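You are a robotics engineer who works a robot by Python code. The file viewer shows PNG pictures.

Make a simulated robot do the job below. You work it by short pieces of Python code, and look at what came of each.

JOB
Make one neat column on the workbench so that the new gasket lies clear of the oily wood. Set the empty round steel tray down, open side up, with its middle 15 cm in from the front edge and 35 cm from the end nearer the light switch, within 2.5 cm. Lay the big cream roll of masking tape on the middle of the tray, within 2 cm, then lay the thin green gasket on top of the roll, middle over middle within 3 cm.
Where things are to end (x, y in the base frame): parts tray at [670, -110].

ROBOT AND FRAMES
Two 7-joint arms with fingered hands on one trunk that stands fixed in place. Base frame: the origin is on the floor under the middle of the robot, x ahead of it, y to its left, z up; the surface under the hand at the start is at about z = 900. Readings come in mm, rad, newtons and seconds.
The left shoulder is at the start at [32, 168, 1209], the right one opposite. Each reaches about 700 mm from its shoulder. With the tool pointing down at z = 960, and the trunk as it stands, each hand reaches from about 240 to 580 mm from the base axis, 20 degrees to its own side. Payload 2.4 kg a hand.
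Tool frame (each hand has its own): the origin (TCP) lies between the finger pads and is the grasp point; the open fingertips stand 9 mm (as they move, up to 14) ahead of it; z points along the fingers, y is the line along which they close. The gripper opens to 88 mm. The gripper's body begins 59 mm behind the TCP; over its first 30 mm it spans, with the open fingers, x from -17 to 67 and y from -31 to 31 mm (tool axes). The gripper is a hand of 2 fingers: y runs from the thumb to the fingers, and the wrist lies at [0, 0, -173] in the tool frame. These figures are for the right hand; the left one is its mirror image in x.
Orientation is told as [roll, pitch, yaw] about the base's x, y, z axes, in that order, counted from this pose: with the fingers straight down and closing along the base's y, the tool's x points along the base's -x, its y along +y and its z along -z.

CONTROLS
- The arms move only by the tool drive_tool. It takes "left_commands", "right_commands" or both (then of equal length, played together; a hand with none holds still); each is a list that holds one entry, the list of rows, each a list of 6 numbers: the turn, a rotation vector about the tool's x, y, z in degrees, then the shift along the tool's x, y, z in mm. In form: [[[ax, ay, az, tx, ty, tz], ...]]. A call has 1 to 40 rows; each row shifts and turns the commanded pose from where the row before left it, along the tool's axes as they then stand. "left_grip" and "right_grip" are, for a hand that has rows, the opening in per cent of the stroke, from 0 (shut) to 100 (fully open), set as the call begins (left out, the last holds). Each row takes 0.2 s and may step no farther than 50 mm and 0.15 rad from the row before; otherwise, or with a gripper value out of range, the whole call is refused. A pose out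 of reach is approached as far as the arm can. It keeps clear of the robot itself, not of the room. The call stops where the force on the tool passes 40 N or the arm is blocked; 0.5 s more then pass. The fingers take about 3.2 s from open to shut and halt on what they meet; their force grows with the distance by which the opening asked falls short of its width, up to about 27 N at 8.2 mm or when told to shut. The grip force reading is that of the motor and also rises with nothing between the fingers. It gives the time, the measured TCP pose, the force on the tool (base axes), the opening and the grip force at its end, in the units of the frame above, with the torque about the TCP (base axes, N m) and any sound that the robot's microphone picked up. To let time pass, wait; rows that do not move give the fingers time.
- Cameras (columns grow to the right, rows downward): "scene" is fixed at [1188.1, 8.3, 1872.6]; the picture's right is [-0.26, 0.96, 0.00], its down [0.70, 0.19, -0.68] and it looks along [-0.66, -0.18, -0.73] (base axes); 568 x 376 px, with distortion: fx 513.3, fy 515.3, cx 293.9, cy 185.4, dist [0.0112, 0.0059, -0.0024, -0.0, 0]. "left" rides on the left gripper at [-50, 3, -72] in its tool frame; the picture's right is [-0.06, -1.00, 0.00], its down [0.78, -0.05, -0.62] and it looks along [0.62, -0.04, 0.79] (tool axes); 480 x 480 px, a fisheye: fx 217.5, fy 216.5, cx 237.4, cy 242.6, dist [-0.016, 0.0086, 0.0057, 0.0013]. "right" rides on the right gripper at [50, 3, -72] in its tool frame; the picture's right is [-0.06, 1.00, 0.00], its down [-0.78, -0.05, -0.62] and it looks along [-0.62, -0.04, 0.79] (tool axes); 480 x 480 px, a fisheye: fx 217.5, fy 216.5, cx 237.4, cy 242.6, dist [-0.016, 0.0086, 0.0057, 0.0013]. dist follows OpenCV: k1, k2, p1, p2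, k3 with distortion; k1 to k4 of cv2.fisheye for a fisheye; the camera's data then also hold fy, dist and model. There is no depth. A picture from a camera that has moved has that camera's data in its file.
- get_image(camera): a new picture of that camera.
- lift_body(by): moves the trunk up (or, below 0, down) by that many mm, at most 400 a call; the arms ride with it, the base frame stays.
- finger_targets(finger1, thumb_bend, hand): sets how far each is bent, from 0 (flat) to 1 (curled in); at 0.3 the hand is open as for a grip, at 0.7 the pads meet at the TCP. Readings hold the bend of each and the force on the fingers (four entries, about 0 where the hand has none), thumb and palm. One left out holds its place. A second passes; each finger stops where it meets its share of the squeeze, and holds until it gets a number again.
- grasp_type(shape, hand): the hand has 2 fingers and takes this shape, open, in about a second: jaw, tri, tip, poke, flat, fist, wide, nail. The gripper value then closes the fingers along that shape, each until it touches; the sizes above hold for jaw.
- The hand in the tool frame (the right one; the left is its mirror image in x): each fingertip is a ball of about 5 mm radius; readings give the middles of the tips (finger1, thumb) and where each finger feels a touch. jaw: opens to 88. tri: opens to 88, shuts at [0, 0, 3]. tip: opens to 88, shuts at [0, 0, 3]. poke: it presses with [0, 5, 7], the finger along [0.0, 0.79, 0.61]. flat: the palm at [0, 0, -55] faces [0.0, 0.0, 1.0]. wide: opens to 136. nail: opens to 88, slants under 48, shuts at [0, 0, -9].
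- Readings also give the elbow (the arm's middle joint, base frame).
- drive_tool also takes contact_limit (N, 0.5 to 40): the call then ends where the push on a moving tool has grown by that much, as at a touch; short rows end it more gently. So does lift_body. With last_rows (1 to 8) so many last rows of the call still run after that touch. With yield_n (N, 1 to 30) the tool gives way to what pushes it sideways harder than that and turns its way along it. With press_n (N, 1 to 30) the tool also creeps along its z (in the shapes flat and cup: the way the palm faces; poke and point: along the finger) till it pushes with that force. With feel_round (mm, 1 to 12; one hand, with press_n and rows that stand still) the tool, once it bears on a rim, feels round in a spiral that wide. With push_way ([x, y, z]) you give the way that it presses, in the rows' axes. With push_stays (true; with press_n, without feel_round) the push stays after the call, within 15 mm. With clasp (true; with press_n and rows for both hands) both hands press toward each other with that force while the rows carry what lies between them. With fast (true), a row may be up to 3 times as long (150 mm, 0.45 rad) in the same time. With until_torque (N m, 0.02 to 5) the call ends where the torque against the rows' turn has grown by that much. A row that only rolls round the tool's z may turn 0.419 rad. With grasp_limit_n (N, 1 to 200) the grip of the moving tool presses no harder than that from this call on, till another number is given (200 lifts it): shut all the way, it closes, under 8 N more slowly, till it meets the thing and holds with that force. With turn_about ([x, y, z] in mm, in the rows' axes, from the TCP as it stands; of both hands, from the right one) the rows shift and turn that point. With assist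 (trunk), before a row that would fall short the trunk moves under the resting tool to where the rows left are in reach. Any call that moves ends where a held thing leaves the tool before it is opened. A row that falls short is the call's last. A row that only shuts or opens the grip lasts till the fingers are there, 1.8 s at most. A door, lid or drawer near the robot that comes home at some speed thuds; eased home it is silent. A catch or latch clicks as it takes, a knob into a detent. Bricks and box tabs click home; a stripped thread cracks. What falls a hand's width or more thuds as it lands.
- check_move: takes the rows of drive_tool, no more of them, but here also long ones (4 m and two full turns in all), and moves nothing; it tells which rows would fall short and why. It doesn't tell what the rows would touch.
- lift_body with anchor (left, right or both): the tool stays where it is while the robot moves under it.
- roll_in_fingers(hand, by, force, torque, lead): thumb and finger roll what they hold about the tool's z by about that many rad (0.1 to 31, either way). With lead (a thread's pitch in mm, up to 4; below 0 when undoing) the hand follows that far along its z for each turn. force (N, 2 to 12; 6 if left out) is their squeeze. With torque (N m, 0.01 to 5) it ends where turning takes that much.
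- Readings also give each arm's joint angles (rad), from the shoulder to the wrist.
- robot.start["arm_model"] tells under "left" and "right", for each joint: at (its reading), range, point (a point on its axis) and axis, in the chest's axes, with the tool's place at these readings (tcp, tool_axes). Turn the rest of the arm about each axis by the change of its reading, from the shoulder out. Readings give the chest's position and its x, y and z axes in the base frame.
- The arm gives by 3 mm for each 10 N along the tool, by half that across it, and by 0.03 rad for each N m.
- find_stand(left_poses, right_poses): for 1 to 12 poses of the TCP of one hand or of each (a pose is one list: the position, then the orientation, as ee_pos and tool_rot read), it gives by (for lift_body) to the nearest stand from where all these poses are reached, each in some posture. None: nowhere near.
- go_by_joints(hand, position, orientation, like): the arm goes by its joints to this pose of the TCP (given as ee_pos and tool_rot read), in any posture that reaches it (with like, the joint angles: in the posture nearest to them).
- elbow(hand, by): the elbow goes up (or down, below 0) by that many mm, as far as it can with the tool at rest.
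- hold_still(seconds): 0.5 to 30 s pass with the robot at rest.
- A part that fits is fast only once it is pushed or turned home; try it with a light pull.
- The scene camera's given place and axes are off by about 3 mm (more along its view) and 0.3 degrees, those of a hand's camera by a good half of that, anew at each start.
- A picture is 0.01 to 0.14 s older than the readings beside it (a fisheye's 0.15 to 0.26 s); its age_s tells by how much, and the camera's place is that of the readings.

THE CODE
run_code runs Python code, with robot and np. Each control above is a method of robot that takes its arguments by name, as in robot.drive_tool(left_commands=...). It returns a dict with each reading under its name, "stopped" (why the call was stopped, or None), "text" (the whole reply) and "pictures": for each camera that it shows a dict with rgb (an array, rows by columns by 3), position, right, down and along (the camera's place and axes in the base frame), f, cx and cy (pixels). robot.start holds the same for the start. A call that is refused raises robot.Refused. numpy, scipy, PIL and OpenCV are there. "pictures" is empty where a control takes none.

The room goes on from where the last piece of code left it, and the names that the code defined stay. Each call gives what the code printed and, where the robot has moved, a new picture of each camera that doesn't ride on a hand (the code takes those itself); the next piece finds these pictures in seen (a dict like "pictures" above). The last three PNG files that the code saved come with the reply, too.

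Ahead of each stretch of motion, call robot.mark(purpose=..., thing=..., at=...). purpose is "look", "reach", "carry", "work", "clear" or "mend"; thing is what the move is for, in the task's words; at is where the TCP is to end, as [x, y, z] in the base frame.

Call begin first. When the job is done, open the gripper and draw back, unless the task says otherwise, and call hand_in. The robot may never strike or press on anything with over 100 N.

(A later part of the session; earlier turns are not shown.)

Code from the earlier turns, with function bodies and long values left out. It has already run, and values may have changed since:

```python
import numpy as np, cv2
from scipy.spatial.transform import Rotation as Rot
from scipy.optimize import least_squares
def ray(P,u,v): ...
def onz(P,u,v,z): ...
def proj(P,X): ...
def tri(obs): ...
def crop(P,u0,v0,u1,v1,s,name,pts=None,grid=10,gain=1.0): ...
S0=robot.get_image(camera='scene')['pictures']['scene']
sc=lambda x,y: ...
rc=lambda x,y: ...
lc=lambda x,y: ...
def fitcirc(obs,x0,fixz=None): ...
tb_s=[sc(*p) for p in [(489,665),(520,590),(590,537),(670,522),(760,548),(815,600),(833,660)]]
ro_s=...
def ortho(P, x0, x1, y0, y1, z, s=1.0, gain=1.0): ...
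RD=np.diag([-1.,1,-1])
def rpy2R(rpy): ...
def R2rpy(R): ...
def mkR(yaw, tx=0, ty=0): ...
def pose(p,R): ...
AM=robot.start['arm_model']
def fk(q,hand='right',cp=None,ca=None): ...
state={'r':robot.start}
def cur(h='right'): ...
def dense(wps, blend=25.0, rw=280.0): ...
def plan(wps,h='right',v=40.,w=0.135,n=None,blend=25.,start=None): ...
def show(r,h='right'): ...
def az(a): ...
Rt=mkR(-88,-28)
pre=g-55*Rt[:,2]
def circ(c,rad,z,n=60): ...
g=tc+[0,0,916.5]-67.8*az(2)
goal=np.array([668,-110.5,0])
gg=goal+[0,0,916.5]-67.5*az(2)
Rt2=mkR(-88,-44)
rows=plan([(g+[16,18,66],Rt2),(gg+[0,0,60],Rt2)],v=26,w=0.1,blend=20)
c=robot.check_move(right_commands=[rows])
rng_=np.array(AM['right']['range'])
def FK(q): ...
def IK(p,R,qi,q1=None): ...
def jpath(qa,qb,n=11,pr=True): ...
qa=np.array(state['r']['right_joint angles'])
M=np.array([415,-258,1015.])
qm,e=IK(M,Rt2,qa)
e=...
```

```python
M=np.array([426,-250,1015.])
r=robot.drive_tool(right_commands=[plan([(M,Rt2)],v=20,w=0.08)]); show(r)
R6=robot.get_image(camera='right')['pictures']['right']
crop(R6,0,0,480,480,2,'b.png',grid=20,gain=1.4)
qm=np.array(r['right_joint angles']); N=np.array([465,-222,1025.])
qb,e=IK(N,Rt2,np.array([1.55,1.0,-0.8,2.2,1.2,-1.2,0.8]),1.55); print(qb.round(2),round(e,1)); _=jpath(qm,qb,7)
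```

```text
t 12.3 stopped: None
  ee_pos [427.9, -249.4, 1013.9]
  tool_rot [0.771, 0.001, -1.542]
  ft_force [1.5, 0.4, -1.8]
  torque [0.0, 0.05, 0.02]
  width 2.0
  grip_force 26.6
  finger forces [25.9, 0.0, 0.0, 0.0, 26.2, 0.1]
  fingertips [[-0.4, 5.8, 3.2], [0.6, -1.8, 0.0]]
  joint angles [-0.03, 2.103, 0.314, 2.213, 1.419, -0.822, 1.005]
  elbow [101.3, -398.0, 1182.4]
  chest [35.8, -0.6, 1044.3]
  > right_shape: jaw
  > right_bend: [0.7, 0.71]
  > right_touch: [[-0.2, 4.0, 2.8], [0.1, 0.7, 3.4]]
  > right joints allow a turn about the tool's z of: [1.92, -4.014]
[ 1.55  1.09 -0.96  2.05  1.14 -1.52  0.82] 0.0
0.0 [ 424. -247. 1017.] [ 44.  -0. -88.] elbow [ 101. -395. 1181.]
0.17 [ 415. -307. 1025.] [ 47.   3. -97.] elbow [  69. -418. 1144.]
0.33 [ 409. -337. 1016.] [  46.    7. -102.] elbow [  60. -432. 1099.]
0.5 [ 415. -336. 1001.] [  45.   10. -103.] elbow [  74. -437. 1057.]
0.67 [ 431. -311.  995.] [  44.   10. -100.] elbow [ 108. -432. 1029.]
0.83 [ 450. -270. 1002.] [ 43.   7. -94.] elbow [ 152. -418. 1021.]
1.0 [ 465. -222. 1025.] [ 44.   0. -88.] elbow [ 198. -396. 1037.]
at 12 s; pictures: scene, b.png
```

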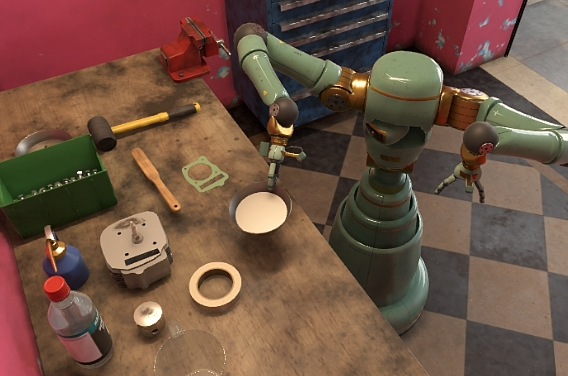

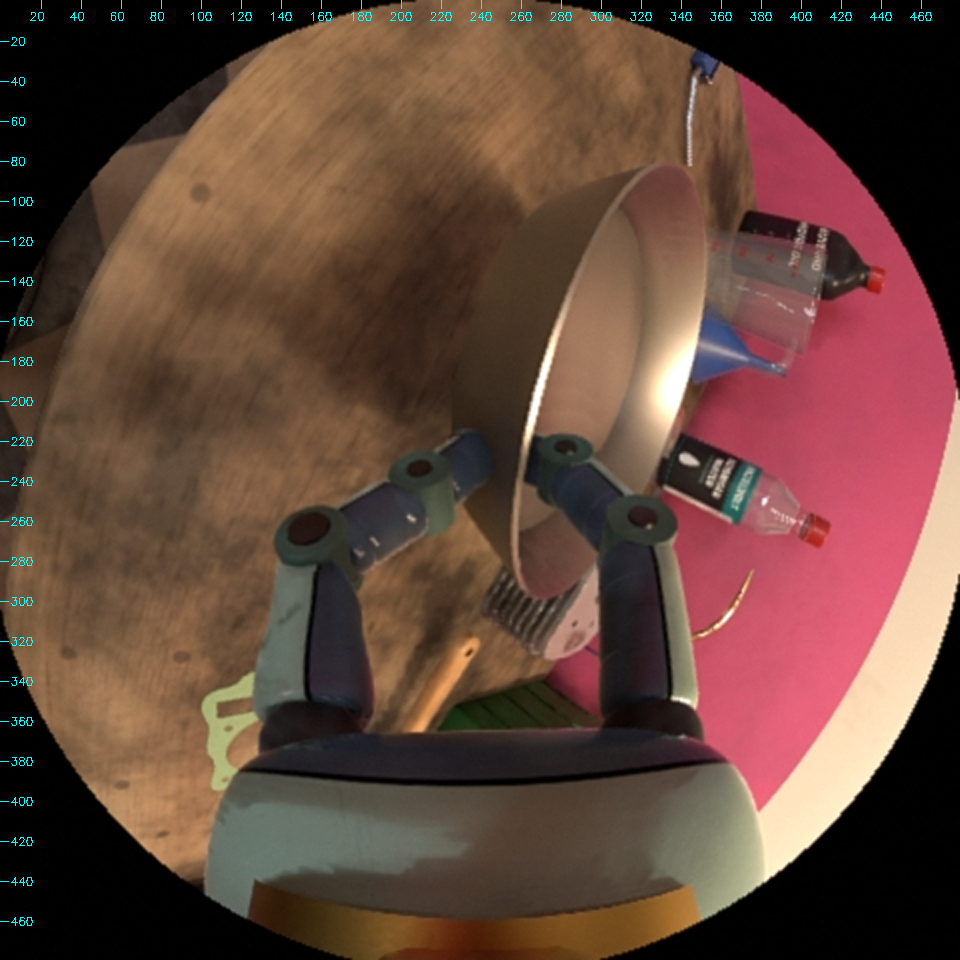

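```python
r=robot.go_by_joints(hand='right',position=[float(x) for x in N],orientation=[float(x) for x in R2rpy(Rt2)],like=[float(x) for x in qb]); show(r)
R7=robot.get_image(camera='right')['pictures']['right']
crop(R7,200,70,380,310,4,'b.png',grid=20,gain=1.4)
rows=plan([(gg+[-10,-8,35],Rt2),(gg+[0,0,14],Rt2)],v=30,blend=15)
print(len(rows),robot.check_move(right_commands=[rows])['text'])
```

```text
Traceback (most recent call last):
  File "code15", line 2, in <module>
    r=robot.go_by_joints(hand='right',position=[float(x) for x in N],orientation=[float(x) for x in R2rpy(Rt2)],like=[float(x) for x in qb]); show(r)
Refused: it found no way there; nothing moved
at 12 s; pictures: scene
```

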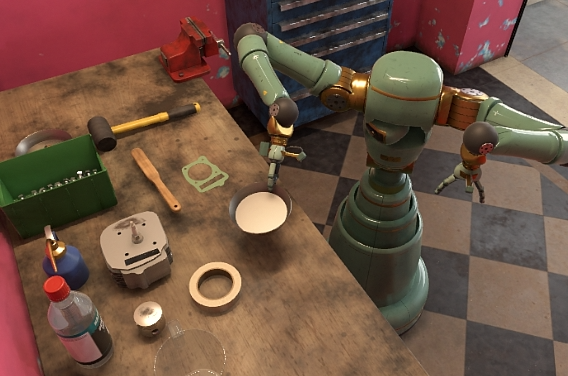

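```python
import time
for via in [None,[400,-320,1015],[380,-350,1000],[400,-330,980],[360,-330,980],[380,-280,970],[420,-400,1000]]:
    t0=time.time()
    w=([(np.array(via,float),Rt2)] if via else [])+[(gg+[-10,-8,35],Rt2),(gg+[0,0,0],Rt2),(gg+[50,0,0],Rt2)]
    rows=plan(w,v=30,blend=15)
    print(via,len(rows),robot.check_move(right_commands=[rows])['text'].split('\n')[0],round(time.time()-t0,1))
```

```text
None 12 right hand would fall short: row 9, 10, 11, 12 (row 9: joint 1, 2 at its end (1 is at the shoulder); short by 10.0 mm and 0.0 rad; another posture of the arm reaches the last pose; with assist the robot looks for a place from which the rows are in reach) 0.5
[400, -320, 1015] 16 right hand would fall short: row 13, 14, 15, 16 (row 13: joint 1, 2 at its end (1 is at the shoulder); short by 8.0 mm and 0.0 rad; another posture of the arm reaches the last pose; with assist the robot looks for a place from which the rows are in reach) 0.5
[380, -350, 1000] 19 every row is in reach 0.5
[400, -330, 980] 17 every row is in reach 0.5
[360, -330, 980] 18 every row is in reach 0.2
[380, -280, 970] 16 right hand would fall short: row 13, 14, 15, 16 (row 13: joint 1, 2 at its end (1 is at the shoulder); short by 10.0 mm and 0.0 rad; another posture of the arm reaches the last pose; with assist the robot looks for a place from which the rows are in reach) 0.7
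[420, -400, 1000] 20 right hand would fall short: row 17, 18, 19, 20 (row 17: joint 1, 2 at its end (1 is at the shoulder); short by 8.0 mm and 0.0 rad; another posture of the arm reaches the last pose; with assist the robot looks for a place from which the rows are in reach) 0.7
at 12 s; pictures: scene
```

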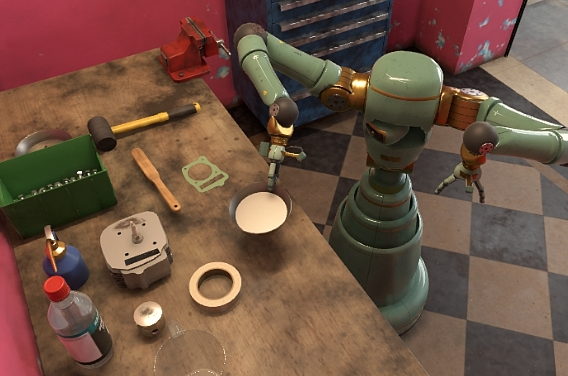

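```python
done=False
for N,q1 in [([445,-250,1040],1.5),([435,-280,1030],1.3),([425,-300,1025],1.1)]:
    N=np.array(N,float)
    qb,e=IK(N,Rt2,np.array([q1,1.2,-0.8,2.2,1.2,-1.2,0.8]),q1); o=jpath(qm,qb,11,False)
    print(N,qb.round(2),round(e,1),'min tcp z',round(min(x[0][2] for x in o)),'min elbow z',round(min(x[2][2] for x in o)))
    if min(x[2][2] for x in o)<1000 or min(x[0][2] for x in o)<990: continue
    try:
        r=robot.go_by_joints(hand='right',position=[float(x) for x in N],orientation=[float(x) for x in R2rpy(Rt2)],like=[float(x) for x in qb]); show(r); done=True; break
    except robot.Refused as ex: print('refused',ex)
```

```text
[ 445. -250. 1040.] [ 1.5   1.19 -0.83  2.08  1.22 -1.54  0.74] 0.0 min tcp z 1014 min elbow z 1029
refused it found no way there; nothing moved
[ 435. -280. 1030.] [ 1.3   1.28 -0.65  2.09  1.24 -1.5   0.65] 0.0 min tcp z 1017 min elbow z 1026
refused it found no way there; nothing moved
[ 425. -300. 1025.] [ 1.1   1.34 -0.45  2.1   1.27 -1.46  0.59] 0.0 min tcp z 1017 min elbow z 1022
refused it found no way there; nothing moved
at 12 s; pictures: scene
```

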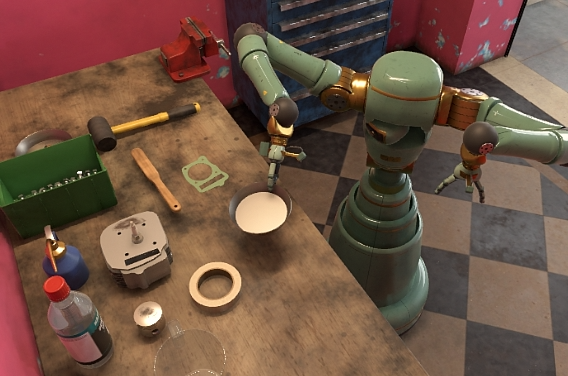

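```python
def jac(q):
    p,R,_=FK(q);J=np.zeros((6,7))
    for i in range(7):
        d=q.copy();d[i]+=1e-4;p2,R2_,_=FK(d);J[:3,i]=(p2-p)/1e-4/1000;J[3:,i]=Rot.from_matrix(R2_@R.T).as_rotvec()/1e-4
    return J
def sim(q,rows,pr=True):
    q=np.array(q,float);p,R,_=FK(q);R=Rot.from_matrix(R).as_matrix();out=[]
    for row in rows:
        for k in range(3):
            pt=p+R@np.array(row[3:])*(k+1)/3;Rg=R@Rot.from_rotvec(np.radians(row[:3])*(k+1)/3).as_matrix()
            for it in range(2):
                pp,RR,pts=FK(q);e=np.r_[(pt-pp)/1000,Rot.from_matrix(Rg@RR.T).as_rotvec()];J=jac(q)
                q=np.clip(q+J.T@np.linalg.solve(J@J.T+1e-4*np.eye(6),e),rng_[:,0],rng_[:,1])
        p,R=pt,Rg;pp,RR,pts=FK(q);out.append((q.copy(),pts[3],pp))
        if pr:print(pp.round(0),q.round(2),pts[3].round(0))
    return out
rows=plan([(pre,Rt)],start=(np.array([289.8,-391.5,1002.4]),RD))
print(sim([0.67,1.7,-0.12,1.885,1.819,-1.93,-1.257],rows,False)[-1][0].round(2),'real [-0.12, 2.135, 0.291, 2.183, 1.651, -0.902, 0.84]')
rows=plan([(g,Rt)],start=(pre,Rt))
print(sim([-0.12, 2.135, 0.291, 2.183, 1.651, -0.902, 0.84],rows,False)[-1][0].round(2),'real [-0.353, 2.192, 0.312, 2.115, 1.499, -0.744, 0.942]')
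rows=plan([(M,Rt2)],start=(g+[4,5,42],Rt))
print(sim([-0.267, 2.215, 0.372, 2.077, 1.672, -0.841, 0.841],rows,False)[-1][0].round(2),'real',qm)
for via in [[400,-330,980],[380,-350,1000]]:
    rows=plan([(np.array(via,float),Rt2),(gg+[-10,-8,35],Rt2),(gg,Rt2)],v=30,blend=15);print(via);sim(qm,rows)
```

```text
[-0.14  2.13  0.31  2.18  1.64 -0.91  0.84] real [-0.12, 2.135, 0.291, 2.183, 1.651, -0.902, 0.84]
[-0.35  2.19  0.31  2.12  1.51 -0.75  0.94] real [-0.353, 2.192, 0.312, 2.115, 1.499, -0.744, 0.942]
[-0.02  2.1   0.31  2.22  1.43 -0.83  1.  ] real [-0.03   2.103  0.314  2.213  1.419 -0.822  1.005]
[400, -330, 980]
[ 421. -258. 1013.] [ 0.01  2.05  0.27  2.22  1.41 -0.84  0.96] [  94. -402. 1171.]
[ 414. -279. 1004.] [ 0.12  1.95  0.16  2.22  1.39 -0.87  0.87] [  81. -416. 1146.]
[ 405. -305.  993.] [ 0.38  1.81 -0.08  2.21  1.38 -0.94  0.73] [  64. -429. 1110.]
[ 407. -317.  982.] [ 0.44  1.8  -0.19  2.19  1.36 -0.9   0.69] [  61. -430. 1105.]
[ 427. -295.  979.] [-0.    1.85  0.21  2.16  1.31 -0.87  0.81] [  90. -424. 1120.]
[ 447. -273.  976.] [-0.2   2.01  0.33  2.13  1.28 -0.77  0.96] [ 117. -406. 1151.]
[ 467. -251.  973.] [-0.34  2.14  0.42  2.08  1.26 -0.71  1.08] [ 146. -388. 1170.]
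[ 487. -229.  970.] [-0.45  2.25  0.49  2.01  1.25 -0.68  1.17] [ 172. -368. 1180.]
[ 506. -207.  967.] [-0.54  2.36  0.55  1.94  1.25 -0.66  1.23] [ 197. -347. 1186.]
[ 526. -185.  964.] [-0.62  2.46  0.6   1.85  1.27 -0.64  1.26] [ 219. -325. 1187.]
[ 546. -163.  961.] [-0.69  2.55  0.65  1.75  1.31 -0.64  1.27] [ 239. -302. 1186.]
[ 566. -161.  958.] [-0.78  2.57  0.72  1.64  1.34 -0.66  1.25] [ 252. -298. 1171.]
[ 586. -161.  952.] [-0.9   2.57  0.85  1.53  1.32 -0.72  1.21] [ 266. -296. 1149.]
[ 594. -157.  932.] [-1.02  2.57  0.95  1.48  1.24 -0.77  1.21] [ 277. -295. 1126.]
[ 598. -151.  921.] [-1.1   2.57  1.03  1.45  1.18 -0.8   1.2 ] [ 283. -294. 1110.]
[380, -350, 1000]
[ 419. -258. 1016.] [ 0.02  2.05  0.27  2.22  1.42 -0.84  0.95] [  93. -402. 1171.]
[ 410. -279. 1013.] [ 0.16  1.94  0.16  2.23  1.43 -0.9   0.85] [  76. -416. 1146.]
[ 397. -305. 1009.] [ 0.47  1.81 -0.1   2.22  1.43 -1.    0.7 ] [  58. -429. 1110.]
[ 385. -331. 1006.] [ 0.72  1.9  -0.41  2.2   1.52 -0.89  0.58] [  30. -425. 1121.]
[ 393. -331. 1000.] [ 0.68  1.86 -0.38  2.18  1.48 -0.9   0.59] [  39. -428. 1113.]
[ 410. -311.  995.] [ 0.31  1.6   0.12  2.18  1.32 -1.15  0.64] [  77. -436. 1059.]
[ 431. -289.  991.] [-0.01  1.95  0.21  2.15  1.37 -0.82  0.84] [  93. -415. 1144.]
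[ 451. -267.  986.] [-0.19  2.08  0.32  2.11  1.33 -0.74  0.97] [ 121. -398. 1167.]
[ 470. -246.  982.] [-0.32  2.19  0.41  2.06  1.31 -0.69  1.08] [ 148. -380. 1181.]
[ 490. -225.  978.] [-0.43  2.3   0.48  2.    1.29 -0.66  1.16] [ 174. -360. 1189.]
[ 509. -204.  973.] [-0.52  2.39  0.53  1.92  1.29 -0.64  1.22] [ 197. -340. 1193.]
[ 528. -183.  969.] [-0.6   2.49  0.58  1.84  1.31 -0.63  1.26] [ 219. -319. 1193.]
[ 548. -165.  964.] [-0.68  2.57  0.63  1.74  1.34 -0.62  1.27] [ 238. -300. 1189.]
[ 567. -163.  960.] [-0.78  2.57  0.72  1.63  1.35 -0.66  1.24] [ 252. -298. 1172.]
[ 586. -161.  952.] [-0.9   2.57  0.85  1.52  1.32 -0.72  1.21] [ 266. -296. 1149.]
[ 594. -156.  931.] [-1.02  2.57  0.95  1.48  1.24 -0.77  1.21] [ 277. -295. 1125.]
[ 598. -151.  921.] [-1.1   2.57  1.03  1.45  1.18 -0.8   1.2 ] [ 283. -294. 1110.]
at 12 s; pictures: none, as the robot has not moved
```

```python
m=AM['right'];AX=np.array(m['axis']);AX/=np.linalg.norm(AX,axis=1)[:,None];PT=np.array(m['point']);AT=np.array(m['at'])
KS=[np.array([[0,-a[2],a[1]],[a[2],0,-a[0]],[-a[1],a[0],0]]) for a in AX];K2=[k@k for k in KS];I3=np.eye(3);TA=Rot.from_matrix(np.array(m['tool_axes']).T).as_matrix();TC=np.array(m['tcp'])
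def fkj(q,C,cp):
    R=C;t=cp;P=np.zeros((7,3));A=np.zeros((7,3));d=q-AT;s=np.sin(d);c=1-np.cos(d)
    for i in range(7):
        P[i]=R@PT[i]+t;A[i]=R@AX[i];R=R@(I3+s[i]*KS[i]+c[i]*K2[i]);t=P[i]-R@PT[i]
    p=R@TC+t
    return p,R,P,np.vstack([np.cross(A,p-P).T/1000,A.T])
def sim(q,rows,pr=False,sub=3):
    C=Rot.from_matrix(np.array(state['r']['chest axes']).T).as_matrix();cp=np.array(state['r']['chest position'])
    q=np.array(q,float);p,R,_,_=fkj(q,C,cp);out=[]
    for row in rows:
        row=np.array(row);dR=Rot.from_rotvec(np.radians(row[:3])/sub).as_matrix();dp=R@row[3:]/sub
        for k in range(sub):
            p=p+dp;R=R@dR
            pp,RR,P,J=fkj(q,C,cp);E=R@RR.T;e=np.r_[(p-pp)/1000,(E[2,1]-E[1,2])/2,(E[0,2]-E[2,0])/2,(E[1,0]-E[0,1])/2]
            q=np.clip(q+J.T@np.linalg.solve(J@J.T+1e-4*np.eye(6),e),rng_[:,0],rng_[:,1])
        pp,RR,P,J=fkj(q,C,cp);out.append(np.r_[q,P[3],pp,np.linalg.norm(p-pp),np.linalg.svd(J,compute_uv=False)[-1]])
        if pr:print(pp.round(0),q.round(2),P[3].round(0),out[-1][-2:].round(3))
    return np.array(out)
t0=time.time();res=[]
p0=cur()[0];E1=gg+[-10,-8,35]
for x in [300,325,350,375,400]:
  for y in [-220,-260,-300,-340,-380]:
    for z in [945,975,1005]:
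        via=np.array([x,y,z],float);rows=plan([(via,Rt2),(E1,Rt2)],v=30,blend=15);o=sim(qm,rows)
        if o[-1,1]<1.5: res.append((round(np.linalg.norm(via-p0)+np.linalg.norm(via-E1)),x,y,z,o[:,9].min().round(),o[:,-1].min().round(3),np.abs(np.diff(o[:,:7],axis=0)).max().round(2),o[-1,:7].round(2)))
for x in sorted(res,key=lambda a:a[0]):print(*x)
print(time.time()-t0)
```

```text
0.7578616142272949
at 12 s; pictures: none, as the robot has not moved
```

```python
def nullto(q,z):
    C=Rot.from_matrix(np.array(state['r']['chest axes']).T).as_matrix();cp=np.array(state['r']['chest position']);q=q.copy();nprev=None
    for i in range(600):
        _,_,P,J=fkj(q,C,cp)
        if abs(P[3][2]-z)<2:break
        n=np.linalg.svd(J)[2][-1]
        if nprev is None: n*=np.sign((fkj(q+1e-3*n,C,cp)[2][3][2]-P[3][2])*(z-P[3][2]))
        else: n*=np.sign(n@nprev)
        nprev=n;q+=0.01*n
    return q,P[3]
for V in [[365,-295,985],[355,-295,980],[345,-280,970],[335,-270,965]]:
    V=np.array(V,float);o=sim(qm,plan([(V,Rt2)],v=28));print(V,o[-1,:7].round(2),o[-1,7:10].round())
    for z in [1060,1045,1030]:
        q,el=nullto(o[-1,:7],z);o2=sim(q,plan([(E1,Rt2)],v=30,start=(V,Rt2)));print('   ',z,q.round(2),el.round(),'->',o2[-1,:7].round(2),o2[-1,7:10].round(),'min el z',o2[:,9].min().round())
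```

```text
[ 365. -295.  985.] [-0.22  2.11  0.36  2.47  1.   -0.88  1.49] [ 128. -392. 1173.]
    1060 [-1.2   1.81  1.5   2.47  1.01 -1.29  1.2 ] [ 140. -423. 1062.] -> [-0.73  1.78  1.82  1.64  1.59 -1.74  0.26] [ 110. -425. 1101.] min el z 1064.0
    1045 [-1.46  1.81  1.77  2.47  1.01 -1.34  1.16] [ 143. -422. 1047.] -> [-0.76  1.78  1.85  1.64  1.59 -1.75  0.26] [ 111. -425. 1100.] min el z 1064.0
    1030 [-1.68  1.83  2.02  2.47  1.   -1.39  1.13] [ 145. -421. 1032.] -> [-0.77  1.78  1.87  1.64  1.58 -1.75  0.26] [ 111. -425. 1100.] min el z 1063.0
[ 355. -295.  980.] [-0.25  2.09  0.35  2.5   0.94 -0.9   1.52] [ 129. -396. 1166.]
    1060 [-1.17  1.79  1.41  2.5   0.97 -1.27  1.23] [ 136. -424. 1062.] -> [-0.7   1.77  1.78  1.64  1.6  -1.74  0.26] [ 108. -425. 1102.] min el z 1063.0
    1045 [-1.44  1.79  1.7   2.5   0.97 -1.32  1.19] [ 138. -424. 1047.] -> [-0.74  1.78  1.83  1.64  1.59 -1.75  0.26] [ 110. -425. 1101.] min el z 1061.0
    1030 [-1.69  1.81  1.97  2.5   0.96 -1.37  1.15] [ 140. -423. 1032.] -> [-0.76  1.78  1.85  1.64  1.59 -1.75  0.26] [ 111. -425. 1100.] min el z 1061.0
[ 345. -280.  970.] [-0.17  1.98  0.25  2.51  0.9  -0.92  1.43] [ 112. -412. 1143.]
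    1060 [-0.96  1.71  1.15  2.51  0.94 -1.19  1.2 ] [ 113. -430. 1062.] -> [-0.51  1.77  1.55  1.64  1.63 -1.7   0.26] [ 101. -426. 1108.] min el z 1056.0
    1045 [-1.39  1.7   1.61  2.51  0.94 -1.24  1.16] [ 114. -431. 1047.] -> [-0.73  1.78  1.82  1.64  1.58 -1.74  0.26] [ 110. -425. 1101.] min el z 1054.0
    1030 [-1.82  1.71  2.05  2.51  0.94 -1.29  1.12] [ 115. -430. 1032.] -> [-0.75  1.78  1.85  1.64  1.58 -1.75  0.26] [ 110. -425. 1100.] min el z 1051.0
[ 335. -270.  965.] [-0.12  1.89  0.16  2.51  0.87 -0.93  1.37] [ 101. -421. 1124.]
    1060 [-0.66  1.67  0.8   2.51  0.91 -1.14  1.18] [  99. -433. 1062.] -> [-0.22  1.78  1.22  1.63  1.67 -1.63  0.25] [  90. -425. 1117.] min el z 1047.0
    1045 [-1.28  1.64  1.44  2.51  0.91 -1.18  1.14] [  99. -434. 1047.] -> [-0.71  1.78  1.79  1.63  1.58 -1.74  0.26] [ 109. -425. 1102.] min el z 1049.0
    1030 [-2.01  1.66  2.2   2.51  0.91 -1.23  1.1 ] [  99. -434. 1032.] -> [-0.75  1.78  1.84  1.63  1.57 -1.75  0.26] [ 110. -425. 1101.] min el z 1034.0
at 12 s; pictures: none, as the robot has not moved
```

```python
_fkj=fkj
def fkj(q,C,cp):
    p,R,P,J=_fkj(q,C,cp);return p,R@TA,P,J
res=[]
for x in [300,325,350,375,400]:
  for y in [-220,-260,-300,-340,-380]:
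    for z in [945,975,1005]:
        via=np.array([x,y,z],float);rows=plan([(via,Rt2),(E1,Rt2)],v=30,blend=15);o=sim(qm,rows)
        if o[-1,1]<1.5: res.append((round(np.linalg.norm(via-p0)+np.linalg.norm(via-E1)),x,y,z,o[:,9].min().round(),o[:,-1].min().round(3),np.abs(np.diff(o[:,:7],axis=0)).max().round(2),o[-1,:7].round(2),robot.check_move(right_commands=[rows+plan([(E1+[60,0,-30],Rt2)],start=(E1,Rt2))])['text'][:12]))
for x in sorted(res,key=lambda a:a[0])[:25]:print(*x)
for V in [[365,-295,985],[355,-295,980],[345,-280,970],[335,-270,965]]:
    V=np.array(V,float);o=sim(qm,plan([(V,Rt2)],v=28));print(V,o[-1,:7].round(2),o[-1,7:10].round())
    for z in [1060,1045,1030]:
        q,el=nullto(o[-1,:7],z);o2=sim(q,plan([(E1,Rt2)],v=30,start=(V,Rt2)));print('   ',z,q.round(2),el.round(),'->',o2[-1,:7].round(2),o2[-1,7:10].round(),'min el z',o2[:,9].min().round())
```

```text
381 375 -300 945 930.0 0.012 0.49 [ 1.27  0.4  -0.71  1.5   0.55 -1.53  0.58] every row is
402 350 -300 975 942.0 0.042 0.66 [ 1.28  0.42 -0.75  1.5   0.58 -1.52  0.6 ] every row is
408 400 -340 945 936.0 0.046 0.63 [ 1.27  0.4  -0.72  1.5   0.56 -1.53  0.59] every row is
416 350 -300 945 941.0 0.038 0.46 [ 1.29  0.43 -0.77  1.5   0.59 -1.51  0.62] every row is
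420 375 -340 975 943.0 0.035 0.48 [ 1.28  0.41 -0.74  1.5   0.57 -1.52  0.6 ] every row is
424 325 -260 945 932.0 0.04 0.58 [ 1.28  0.41 -0.74  1.5   0.57 -1.52  0.6 ] right hand w
433 375 -340 945 942.0 0.039 0.43 [ 1.29  0.42 -0.76  1.5   0.59 -1.51  0.61] every row is
440 325 -300 1005 962.0 0.04 0.58 [ 1.33  0.46 -0.84  1.5   0.64 -1.48  0.66] every row is
442 325 -300 975 948.0 0.036 0.46 [ 1.3   0.43 -0.78  1.5   0.6  -1.5   0.63] every row is
450 350 -340 1005 957.0 0.018 0.37 [ 1.31  0.44 -0.8   1.5   0.61 -1.49  0.64] every row is
452 350 -340 975 949.0 0.041 0.44 [ 1.3   0.43 -0.78  1.5   0.6  -1.5   0.62] every row is
454 325 -300 945 945.0 0.038 0.39 [ 1.31  0.44 -0.79  1.5   0.61 -1.5   0.63] right hand w
457 300 -260 975 950.0 0.024 0.36 [ 1.32  0.45 -0.81  1.5   0.62 -1.49  0.64] right hand w
462 400 -380 975 945.0 0.016 0.39 [ 1.28  0.41 -0.73  1.5   0.57 -1.52  0.6 ] every row is
463 350 -340 945 947.0 0.04 0.34 [ 1.31  0.44 -0.79  1.5   0.6  -1.5   0.63] every row is
468 300 -260 945 939.0 0.042 0.56 [ 1.3   0.43 -0.78  1.5   0.6  -1.5   0.62] right hand w
472 400 -380 945 943.0 0.046 0.41 [ 1.29  0.42 -0.75  1.5   0.58 -1.51  0.61] every row is
482 375 -380 1005 964.0 0.023 0.46 [ 1.33  0.46 -0.83  1.5   0.64 -1.48  0.66] every row is
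483 300 -300 1005 949.0 0.018 0.46 [ 1.3   0.43 -0.77  1.5   0.59 -1.51  0.62] right hand w
484 375 -380 975 950.0 0.035 0.35 [ 1.3   0.43 -0.77  1.5   0.59 -1.51  0.62] every row is
485 300 -300 975 949.0 0.039 0.44 [ 1.31  0.44 -0.79  1.5   0.61 -1.5   0.63] right hand w
486 325 -340 1005 947.0 0.036 0.51 [ 1.29  0.42 -0.75  1.5   0.58 -1.51  0.61] every row is
488 325 -340 975 951.0 0.043 0.41 [ 1.31  0.44 -0.79  1.5   0.61 -1.5   0.63] every row is
494 375 -380 945 947.0 0.04 0.35 [ 1.3   0.43 -0.77  1.5   0.6  -1.5   0.62] every row is
495 300 -300 945 949.0 0.038 0.36 [ 1.32  0.45 -0.82  1.5   0.63 -1.49  0.65] right hand w
[ 365. -295.  985.] [ 0.72  1.95 -0.44  2.4   1.38 -0.86  0.81] [  24. -422. 1131.]
    1060 [ 1.44  1.72 -1.    2.4   1.33 -1.15  0.74] [  39. -437. 1062.] -> [ 1.53  0.57 -1.18  1.5   0.84 -1.33  0.83] [ 292. -291. 1013.] min el z 1012.0
    1045 [ 1.86  1.7  -1.38  2.4   1.32 -1.21  0.72] [  44. -438. 1047.] -> [ 1.75  0.61 -1.5   1.5   0.99 -1.17  0.95] [ 289. -299. 1055.] min el z 1049.0
    1030 [ 2.34  1.7  -1.84  2.4   1.3  -1.28  0.7 ] [  49. -438. 1032.] -> [ 2.    0.58 -1.9   1.5   1.16 -0.97  1.08] [ 284. -293. 1106.] min el z 1039.0
[ 355. -295.  980.] [ 0.77  1.99 -0.52  2.44  1.36 -0.81  0.83] [  13. -418. 1136.]
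    1060 [ 1.49  1.77 -1.07  2.44  1.33 -1.13  0.74] [  27. -436. 1062.] -> [ 1.56  0.58 -1.22  1.5   0.86 -1.31  0.84] [ 292. -292. 1018.] min el z 1017.0
    1045 [ 1.81  1.74 -1.35  2.44  1.31 -1.19  0.72] [  32. -437. 1047.] -> [ 1.72  0.61 -1.47  1.5   0.98 -1.19  0.94] [ 290. -298. 1051.] min el z 1048.0
    1030 [ 2.17  1.74 -1.68  2.44  1.3  -1.26  0.71] [  37. -437. 1032.] -> [ 1.92  0.6  -1.77  1.5   1.11 -1.04  1.04] [ 286. -297. 1089.] min el z 1037.0
[ 345. -280.  970.] [ 0.75  2.   -0.52  2.51  1.27 -0.81  0.95] [  13. -417. 1139.]
    1060 [ 1.49  1.77 -1.09  2.51  1.27 -1.13  0.83] [  26. -436. 1062.] -> [ 1.57  0.58 -1.23  1.49  0.86 -1.3   0.84] [ 291. -293. 1020.] min el z 1018.0
    1045 [ 1.79  1.75 -1.36  2.51  1.26 -1.19  0.81] [  30. -437. 1047.] -> [ 1.72  0.61 -1.46  1.49  0.98 -1.19  0.93] [ 289. -299. 1051.] min el z 1048.0
    1030 [ 2.13  1.75 -1.67  2.51  1.25 -1.25  0.79] [  35. -437. 1032.] -> [ 1.91  0.61 -1.75  1.49  1.1  -1.05  1.02] [ 286. -298. 1087.] min el z 1038.0
[ 335. -270.  965.] [ 0.76  2.02 -0.54  2.51  1.22 -0.81  1.02] [  10. -416. 1141.]
    1060 [ 1.5   1.78 -1.1   2.51  1.23 -1.14  0.88] [  22. -436. 1062.] -> [ 1.6   0.6  -1.21  1.38  0.87 -1.27  0.78] [ 290. -297. 1028.] min el z 1024.0
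    1045 [ 1.78  1.76 -1.36  2.51  1.22 -1.2   0.86] [  27. -437. 1047.] -> [ 1.74  0.63 -1.45  1.38  0.99 -1.16  0.87] [ 287. -302. 1055.] min el z 1048.0
    1030 [ 2.11  1.76 -1.65  2.51  1.21 -1.26  0.83] [  32. -437. 1032.] -> [ 1.91  0.62 -1.72  1.38  1.12 -1.04  0.95] [ 283. -302. 1087.] min el z 1037.0
at 12 s; pictures: scene
```

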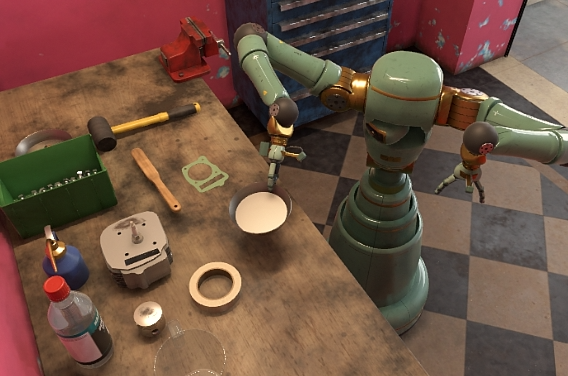

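```python
robot.mark(purpose='carry',thing='round steel tray',at=[float(x) for x in gg])
V=np.array([363,-302,987.])
rows=plan([(V,Rt2)],v=26);c=robot.check_move(right_commands=[rows]);print(c['text'])
if 'every row' in c['text']:
    r=robot.drive_tool(right_commands=[rows]); show(r)
    if r['stopped'] is None and r['right_joint angles'][0]>0.5:
        r=robot.elbow(hand='right',by=float(1050-r['right_elbow'][2])); show(r)
    rows=plan([(E1,Rt2),(gg+[0,0,16],Rt2)],v=30,blend=15)
    o=sim(state['r']['right_joint angles'],rows,True)
    print(robot.check_move(right_commands=[rows+plan([(E1+[60,0,-30],Rt2)],start=(E1,Rt2))])['text'])
```

```text
every row is in reach
right fingertips at the last pose, as now bent (base frame): [[368.0, -302.0, 990.0], [362.0, -303.0, 988.0]]
t 13.4 stopped: stopped in row 3 (right hand): the held thing left the tool; the commanded pose is now the measured one
  ee_pos [390.9, -281.4, 999.6]
  tool_rot [0.767, 0.0, -1.539]
  ft_force [0.2, 0.3, 0.5]
  torque [-0.02, 0.02, -0.01]
  width 0.9
  grip_force 18.7
  finger forces [0.1, 0.1, 0.0, 0.1, 0.0, 0.0]
  fingertips [[0.4, 3.0, 1.8], [0.3, 0.9, -0.3]]
  joint angles [0.382, 1.857, -0.033, 2.321, 1.377, -0.972, 0.853]
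  elbow [62.0, -429.4, 1121.2]
  chest [35.5, -0.6, 1044.4]
  > right_shape: jaw
  > right_bend: [0.72, 0.75]
  > right joints allow a turn about the tool's z of: [2.269, -4.014]
  > stopped in row 3 (right hand): the held thing left the tool; the commanded pose is now the measured one
[ 396. -272.  999.] [ 0.22  1.89  0.1   2.3   1.36 -0.94  0.9 ] [  72. -422. 1133.] [0.254 0.059]
[ 415. -257.  994.] [-0.01  2.01  0.25  2.26  1.32 -0.84  1.01] [  95. -408. 1158.] [0.783 0.086]
[ 437. -238.  988.] [-0.19  2.13  0.36  2.2   1.29 -0.77  1.13] [ 125. -389. 1179.] [0.821 0.103]
[ 460. -220.  983.] [-0.33  2.25  0.45  2.13  1.26 -0.72  1.21] [ 154. -370. 1191.] [0.61  0.105]
[ 483. -202.  977.] [-0.44  2.35  0.51  2.04  1.26 -0.68  1.28] [ 180. -349. 1197.] [0.491 0.104]
[ 506. -183.  972.] [-0.54  2.44  0.56  1.94  1.27 -0.66  1.31] [ 205. -328. 1198.] [0.419 0.101]
[ 529. -165.  966.] [-0.62  2.54  0.61  1.83  1.3  -0.64  1.32] [ 227. -307. 1196.] [0.377 0.098]
[ 552. -164.  961.] [-0.71  2.57  0.65  1.71  1.34 -0.63  1.3 ] [ 242. -299. 1184.] [17.001  0.094]
[ 575. -169.  955.] [-0.81  2.57  0.73  1.59  1.37 -0.65  1.25] [ 256. -298. 1165.] [40.518  0.094]
[ 591. -172.  943.] [-0.92  2.57  0.82  1.5   1.34 -0.69  1.23] [ 267. -296. 1146.] [56.315  0.094]
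[ 596. -168.  934.] [-0.99  2.57  0.89  1.46  1.29 -0.73  1.22] [ 274. -295. 1132.] [56.835  0.096]
right hand would fall short: row 10, 11, 12, 13, 14, 15 (row 10: joint 1, 2 at its end (1 is at the shoulder); short by 5.0 mm and 0.0 rad; another posture of the arm reaches the last pose; with assist the robot looks for a place from which the rows are in reach)
right fingertips at the last pose, as now bent (base frame): [[663.0, -113.0, 902.0], [659.0, -113.0, 903.0]]
at 13 s; pictures: scene
```

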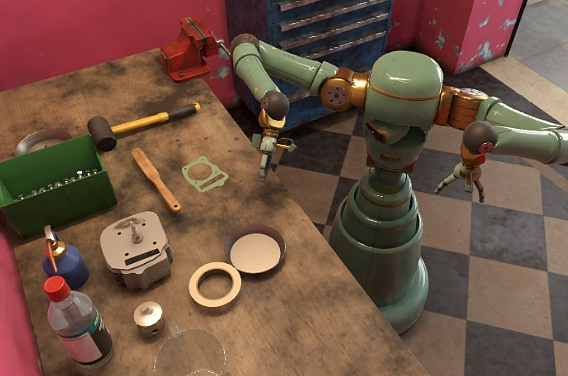

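```python
R8=robot.get_image(camera='right')['pictures']['right'];S8=robot.get_image(camera='scene')['pictures']['scene']
rcn=np.array([650,-313,0])
crop(S8,170,205,310,325,7,'a.png',pts=np.array(ro_s))
crop(R8,270,60,450,260,5,'b.png',gain=1.4)
crop(R8,0,0,480,480,2,'c.png',grid=20,gain=1.4)
```

```text
at 13 s; pictures: a.png, b.png, c.png
```

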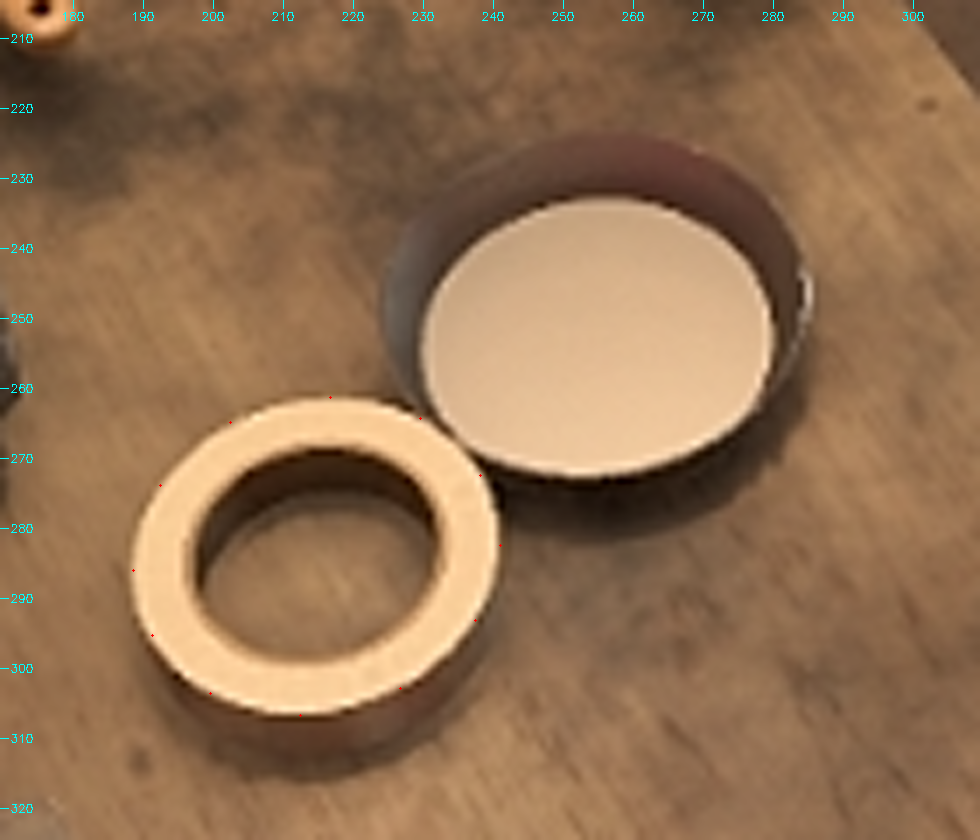

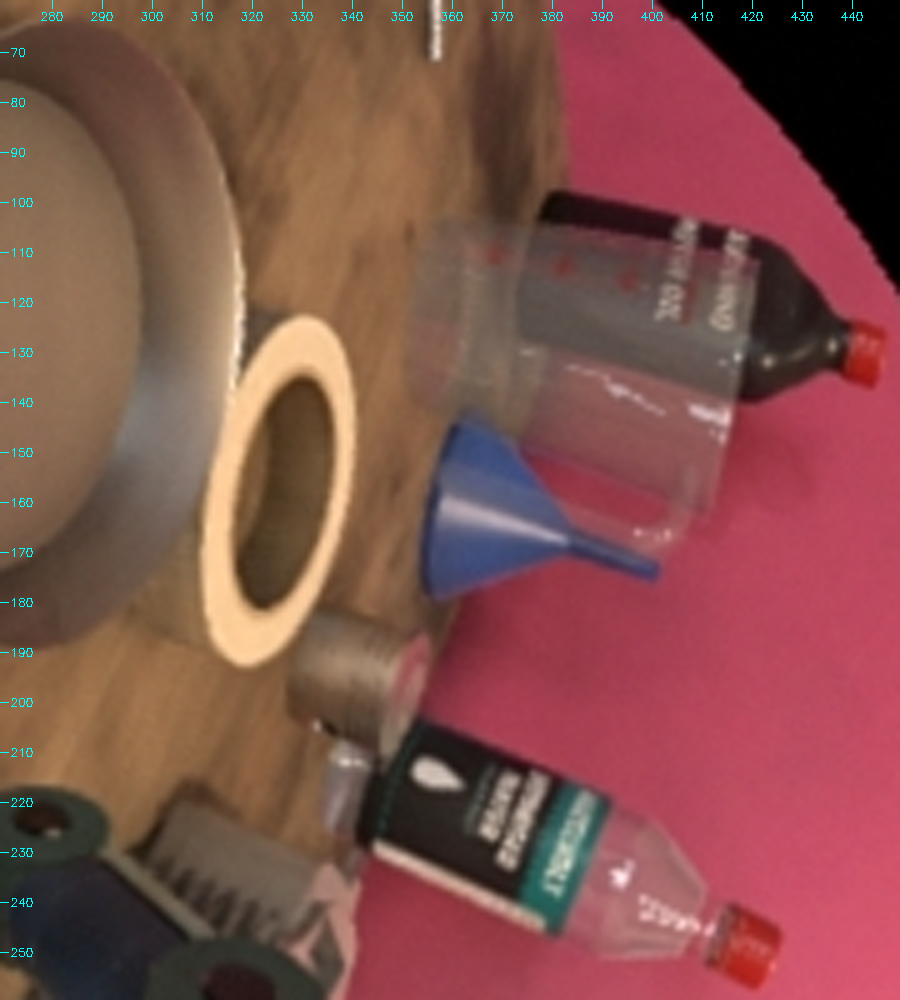

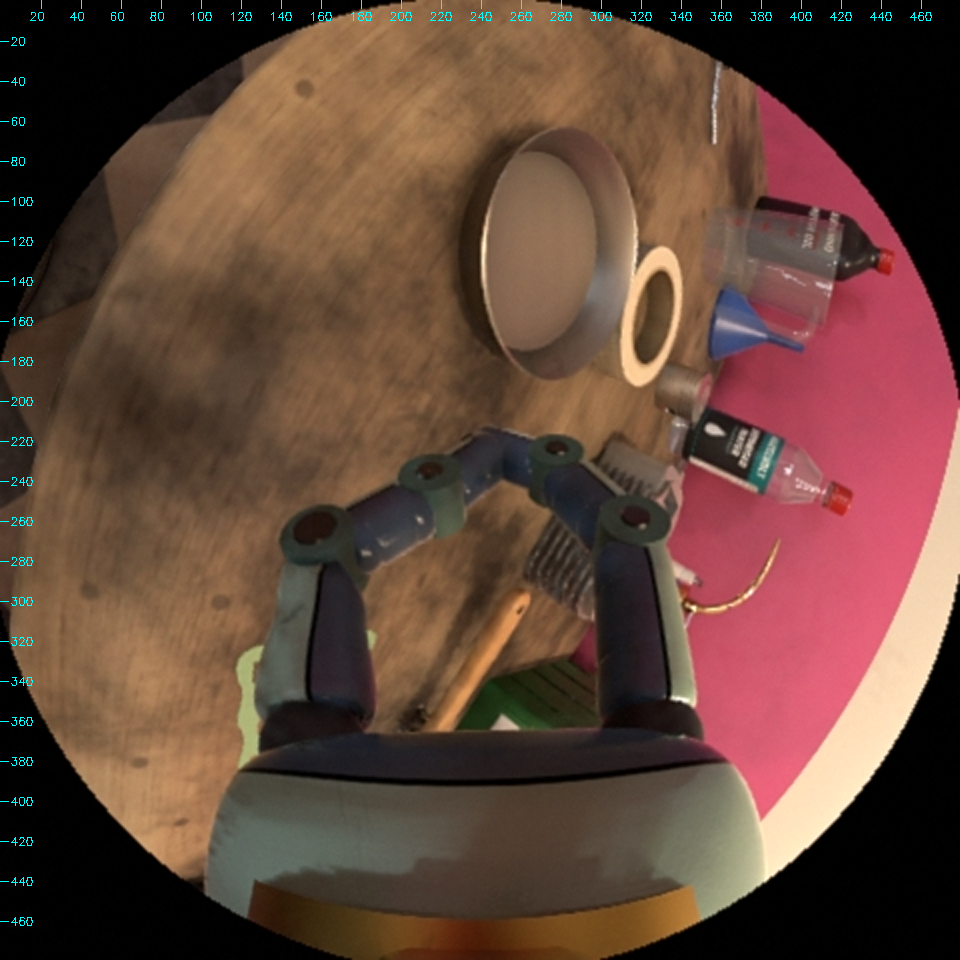

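```python
h2=lambda x,y:(x/2-.5,y/2-.5)
pts=[h2(*p) for p in [(482,255),(490,200),(515,150),(565,127),(610,152),(635,215),(625,305),(595,355),(552,379),(510,358),(488,310)]]
print(fitcirc([(R8,pts)],[530,-260,70],922.5))
s2=lambda x,y:(170+x/7-.5,205+y/7-.5)
print(fitcirc([(S8,[s2(*p) for p in [(422,350),(450,275),(520,217),(605,197),(690,217),(750,270),(773,340)]])],[530,-260,58],900.5), fitcirc([(S0,tb_s)],[500,-250,58],900.5))
qm=np.array(state['r']['right_joint angles'])
for N,q1 in [([432,-265,985],1.6),([432,-265,985],1.75)]:
    qb,e=IK(np.array(N,float),Rt,np.array([q1,1.2,-0.8,2.2,1.2,-1.2,0.8]),q1); print(qb.round(2),e);o=jpath(qm,qb,7)
```

```text
(array([ 536.2, -256.5,   68.6]), np.float64(0.49))
(array([ 536.6, -262.5,   57.6]), np.float64(0.53)) (array([ 491.4, -254.9,   57.8]), np.float64(0.58))
[ 1.6   1.22 -1.08  1.99  1.38 -1.57  0.69] 8.308747878623958e-06
0.0 [ 387. -280. 1001.] [ 44.  -0. -88.] elbow [  60. -426. 1123.]
0.17 [ 388. -304.  995.] [ 43.   3. -93.] elbow [  57. -433. 1094.]
0.33 [ 393. -313.  986.] [ 40.   6. -95.] elbow [  66. -437. 1067.]
0.5 [ 401. -310.  977.] [ 37.   7. -96.] elbow [  85. -436. 1046.]
0.67 [ 411. -299.  973.] [ 34.   7. -94.] elbow [ 110. -432. 1034.]
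0.83 [ 422. -282.  975.] [ 31.   5. -91.] elbow [ 139. -423. 1033.]
1.0 [ 432. -265.  985.] [ 28.   0. -88.] elbow [ 168. -412. 1044.]
[ 1.75  1.24 -1.26  1.99  1.41 -1.51  0.7 ] 7.20629537926138e-06
0.0 [ 387. -280. 1001.] [ 44.  -0. -88.] elbow [  60. -426. 1123.]
0.17 [ 388. -304.  994.] [ 43.   4. -93.] elbow [  56. -433. 1094.]
0.33 [ 392. -313.  984.] [ 40.   7. -95.] elbow [  64. -437. 1067.]
0.5 [ 400. -308.  975.] [ 37.   8. -95.] elbow [  83. -436. 1048.]
0.67 [ 411. -295.  971.] [ 34.   8. -94.] elbow [ 108. -432. 1038.]
0.83 [ 422. -279.  974.] [ 31.   5. -91.] elbow [ 137. -424. 1041.]
1.0 [ 432. -265.  985.] [ 28.  -0. -88.] elbow [ 163. -414. 1057.]
at 13 s; pictures: none, as the robot has not moved
```

```python
tc=np.array([537.8,-258,0]); g=tc+[0,0,916]-67.6*az(2)
robot.mark(purpose='mend',thing='round steel tray',at=[float(x) for x in g])
N=g-75*Rt[:,2]
qb,e=IK(N,Rt,qb,1.7)
try:
    r=robot.go_by_joints(hand='right',position=[float(x) for x in N],orientation=[float(x) for x in R2rpy(Rt)],like=[float(x) for x in qb]); show(r)
    R9=robot.get_image(camera='right')['pictures']['right']
    crop(R9,200,50,400,270,5,'a.png',pts=proj(R9,np.vstack([circ(tc,70.3,922.5),circ(tc,58.6,900.5)])),grid=20,gain=1.4)
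except robot.Refused as ex: print('refused',ex)
```

```text
t 15.9 stopped: None
  ee_pos [434.4, -263.0, 982.4]
  tool_rot [0.49, 0.0, -1.536]
  ft_force [0.3, -0.1, 0.5]
  torque [0.02, -0.02, 0.01]
  width 5.6
  grip_force 12.7
  finger forces [0.1, 0.0, 0.0, 0.1, 0.0, 0.1]
  fingertips [[-0.3, -1.3, 1.0], [-0.2, -3.8, -3.1]]
  joint angles [1.648, 1.225, -1.143, 2.007, 1.382, -1.552, 0.714]
  elbow [171.5, -413.6, 1049.4]
  chest [36.5, -1.0, 1044.8]
  > right_shape: jaw
  > right_bend: [0.75, 0.65]
at 16 s; pictures: scene, a.png
```

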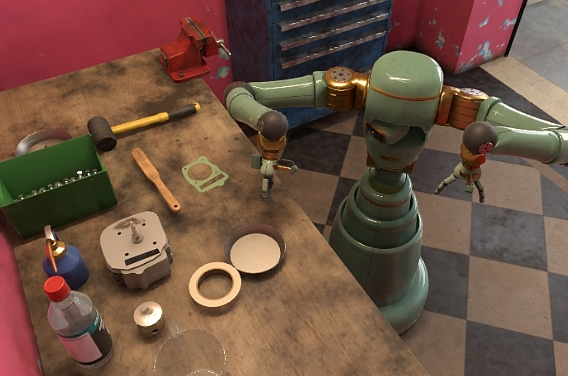

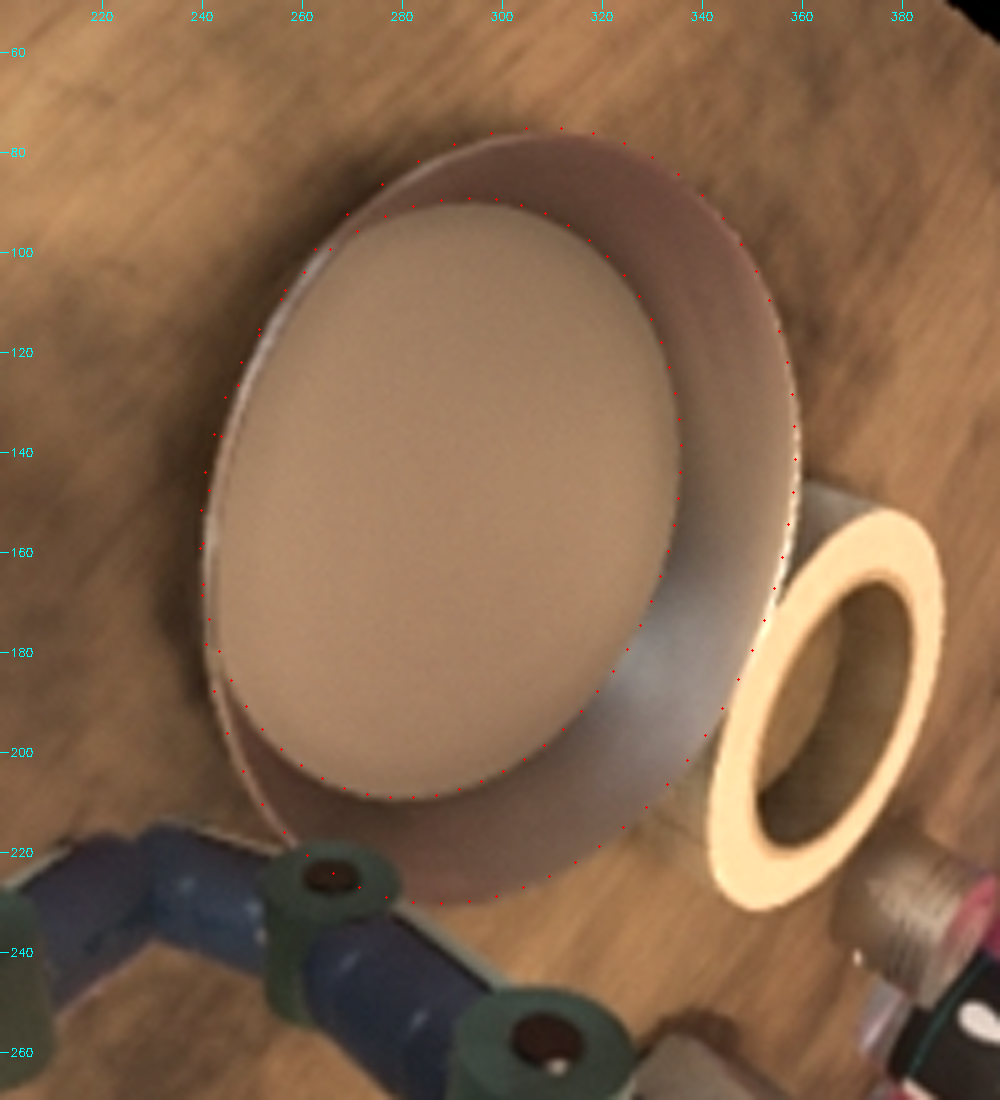

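```python
tc=np.array([538.4,-258.4,0]); g=tc+[0,0,916]-67.6*az(2)
robot.mark(purpose='mend',thing='round steel tray',at=[float(x) for x in g])
r=robot.drive_tool(right_commands=[plan([(g,Rt)],v=14)],right_grip=15); show(r)
if r['stopped'] is None and np.linalg.norm(r['right_ft_force'])<4:
    r=robot.drive_tool(right_commands=[[[0]*6]],right_grip=0,grasp_limit_n=15); show(r)
    gg=goal+[0,0,916.3]-67.6*az(2)
    mid=g+[14,88,0.3]
    rows=plan([(mid,Rt),(gg,Rt)],v=20,blend=30)
    o=sim(r['right_joint angles'],rows,True);print(robot.check_move(right_commands=[rows])['text'])
    R10=robot.get_image(camera='right')['pictures']['right']
    crop(R10,0,0,480,480,2,'b.png',grid=20,gain=1.4)
```

```text
t 17.9 stopped: None
  ee_pos [470.5, -258.9, 915.7]
  tool_rot [0.49, 0.002, -1.536]
  ft_force [0.2, -0.3, -0.4]
  torque [-0.02, 0.02, 0.01]
  width 13.5
  grip_force 0.0
  finger forces [0.1, 0.1, 0.1, 0.0, 0.0, 0.0]
  fingertips [[0.5, 11.0, 4.7], [-0.2, -13.0, 3.2]]
  joint angles [1.494, 1.155, -1.213, 1.902, 1.232, -1.372, 0.696]
  elbow [184.7, -403.2, 1025.2]
  chest [36.7, -0.9, 1044.8]
  > right_shape: jaw
  > right_bend: [0.63, 0.64]
  > right joints allow a turn about the tool's z of: [2.269, -3.665]
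t 19.0 stopped: None
  ee_pos [470.5, -259.0, 915.7]
  tool_rot [0.49, 0.002, -1.536]
  ft_force [-0.3, 0.2, 0.0]
  torque [0.03, 0.01, -0.01]
  width 0.9
  grip_force 15.3
  finger forces [10.4, 0.1, 0.1, 0.0, 10.3, 0.0]
  fingertips [[0.6, 5.6, 2.5], [-0.2, -3.9, 1.3]]
  joint angles [1.494, 1.155, -1.213, 1.902, 1.232, -1.372, 0.696]
  elbow [184.7, -403.2, 1025.2]
  chest [36.8, -1.0, 1044.8]
  > right_mean force: [0.16, 0.16, 0.28]
  > right_shape: jaw
  > right_bend: [0.71, 0.71]
  > right_touch: [[0.2, 1.6, 2.7], [-0.5, -1.2, 2.5]]
  > right joints allow a turn about the tool's z of: [2.269, -3.665]
[ 470. -250.  918.] [ 1.5   1.13 -1.22  1.91  1.22 -1.38  0.72] [ 190. -401. 1025.] [0.009 0.153]
[ 472. -235.  918.] [ 1.5   1.09 -1.22  1.91  1.2  -1.4   0.76] [ 200. -395. 1024.] [0.031 0.154]
[ 475. -217.  918.] [ 1.51  1.04 -1.23  1.91  1.18 -1.43  0.81] [ 212. -386. 1022.] [0.048 0.155]
[ 478. -198.  918.] [ 1.52  0.98 -1.24  1.91  1.16 -1.45  0.85] [ 224. -377. 1021.] [0.049 0.155]
[ 484. -181.  918.] [ 1.53  0.92 -1.25  1.88  1.14 -1.47  0.89] [ 237. -365. 1020.] [0.058 0.154]
[ 496. -166.  918.] [ 1.54  0.85 -1.26  1.82  1.13 -1.48  0.89] [ 250. -352. 1020.] [0.076 0.15 ]
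[ 512. -156.  918.] [ 1.55  0.78 -1.27  1.74  1.12 -1.47  0.87] [ 262. -339. 1020.] [0.085 0.144]
[ 528. -147.  918.] [ 1.56  0.72 -1.27  1.64  1.11 -1.46  0.85] [ 273. -325. 1021.] [0.094 0.137]
[ 545. -139.  918.] [ 1.58  0.65 -1.28  1.54  1.1  -1.44  0.81] [ 283. -310. 1022.] [0.105 0.129]
[ 561. -130.  918.] [ 1.59  0.58 -1.28  1.43  1.1  -1.42  0.77] [ 293. -293. 1024.] [0.122 0.12 ]
[ 578. -121.  918.] [ 1.6   0.51 -1.29  1.31  1.1  -1.4   0.73] [ 301. -276. 1026.] [0.147 0.109]
[ 591. -115.  918.] [ 1.61  0.45 -1.29  1.2   1.09 -1.38  0.69] [ 308. -260. 1028.] [0.124 0.1  ]
[ 598. -111.  918.] [ 1.62  0.42 -1.29  1.15  1.1  -1.37  0.67] [ 311. -252. 1029.] [0.048 0.094]
every row is in reach
right fingertips at the last pose, as now bent (base frame): [[607.0, -113.0, 916.0], [599.0, -113.0, 912.0]]
at 19 s; pictures: scene, b.png
```

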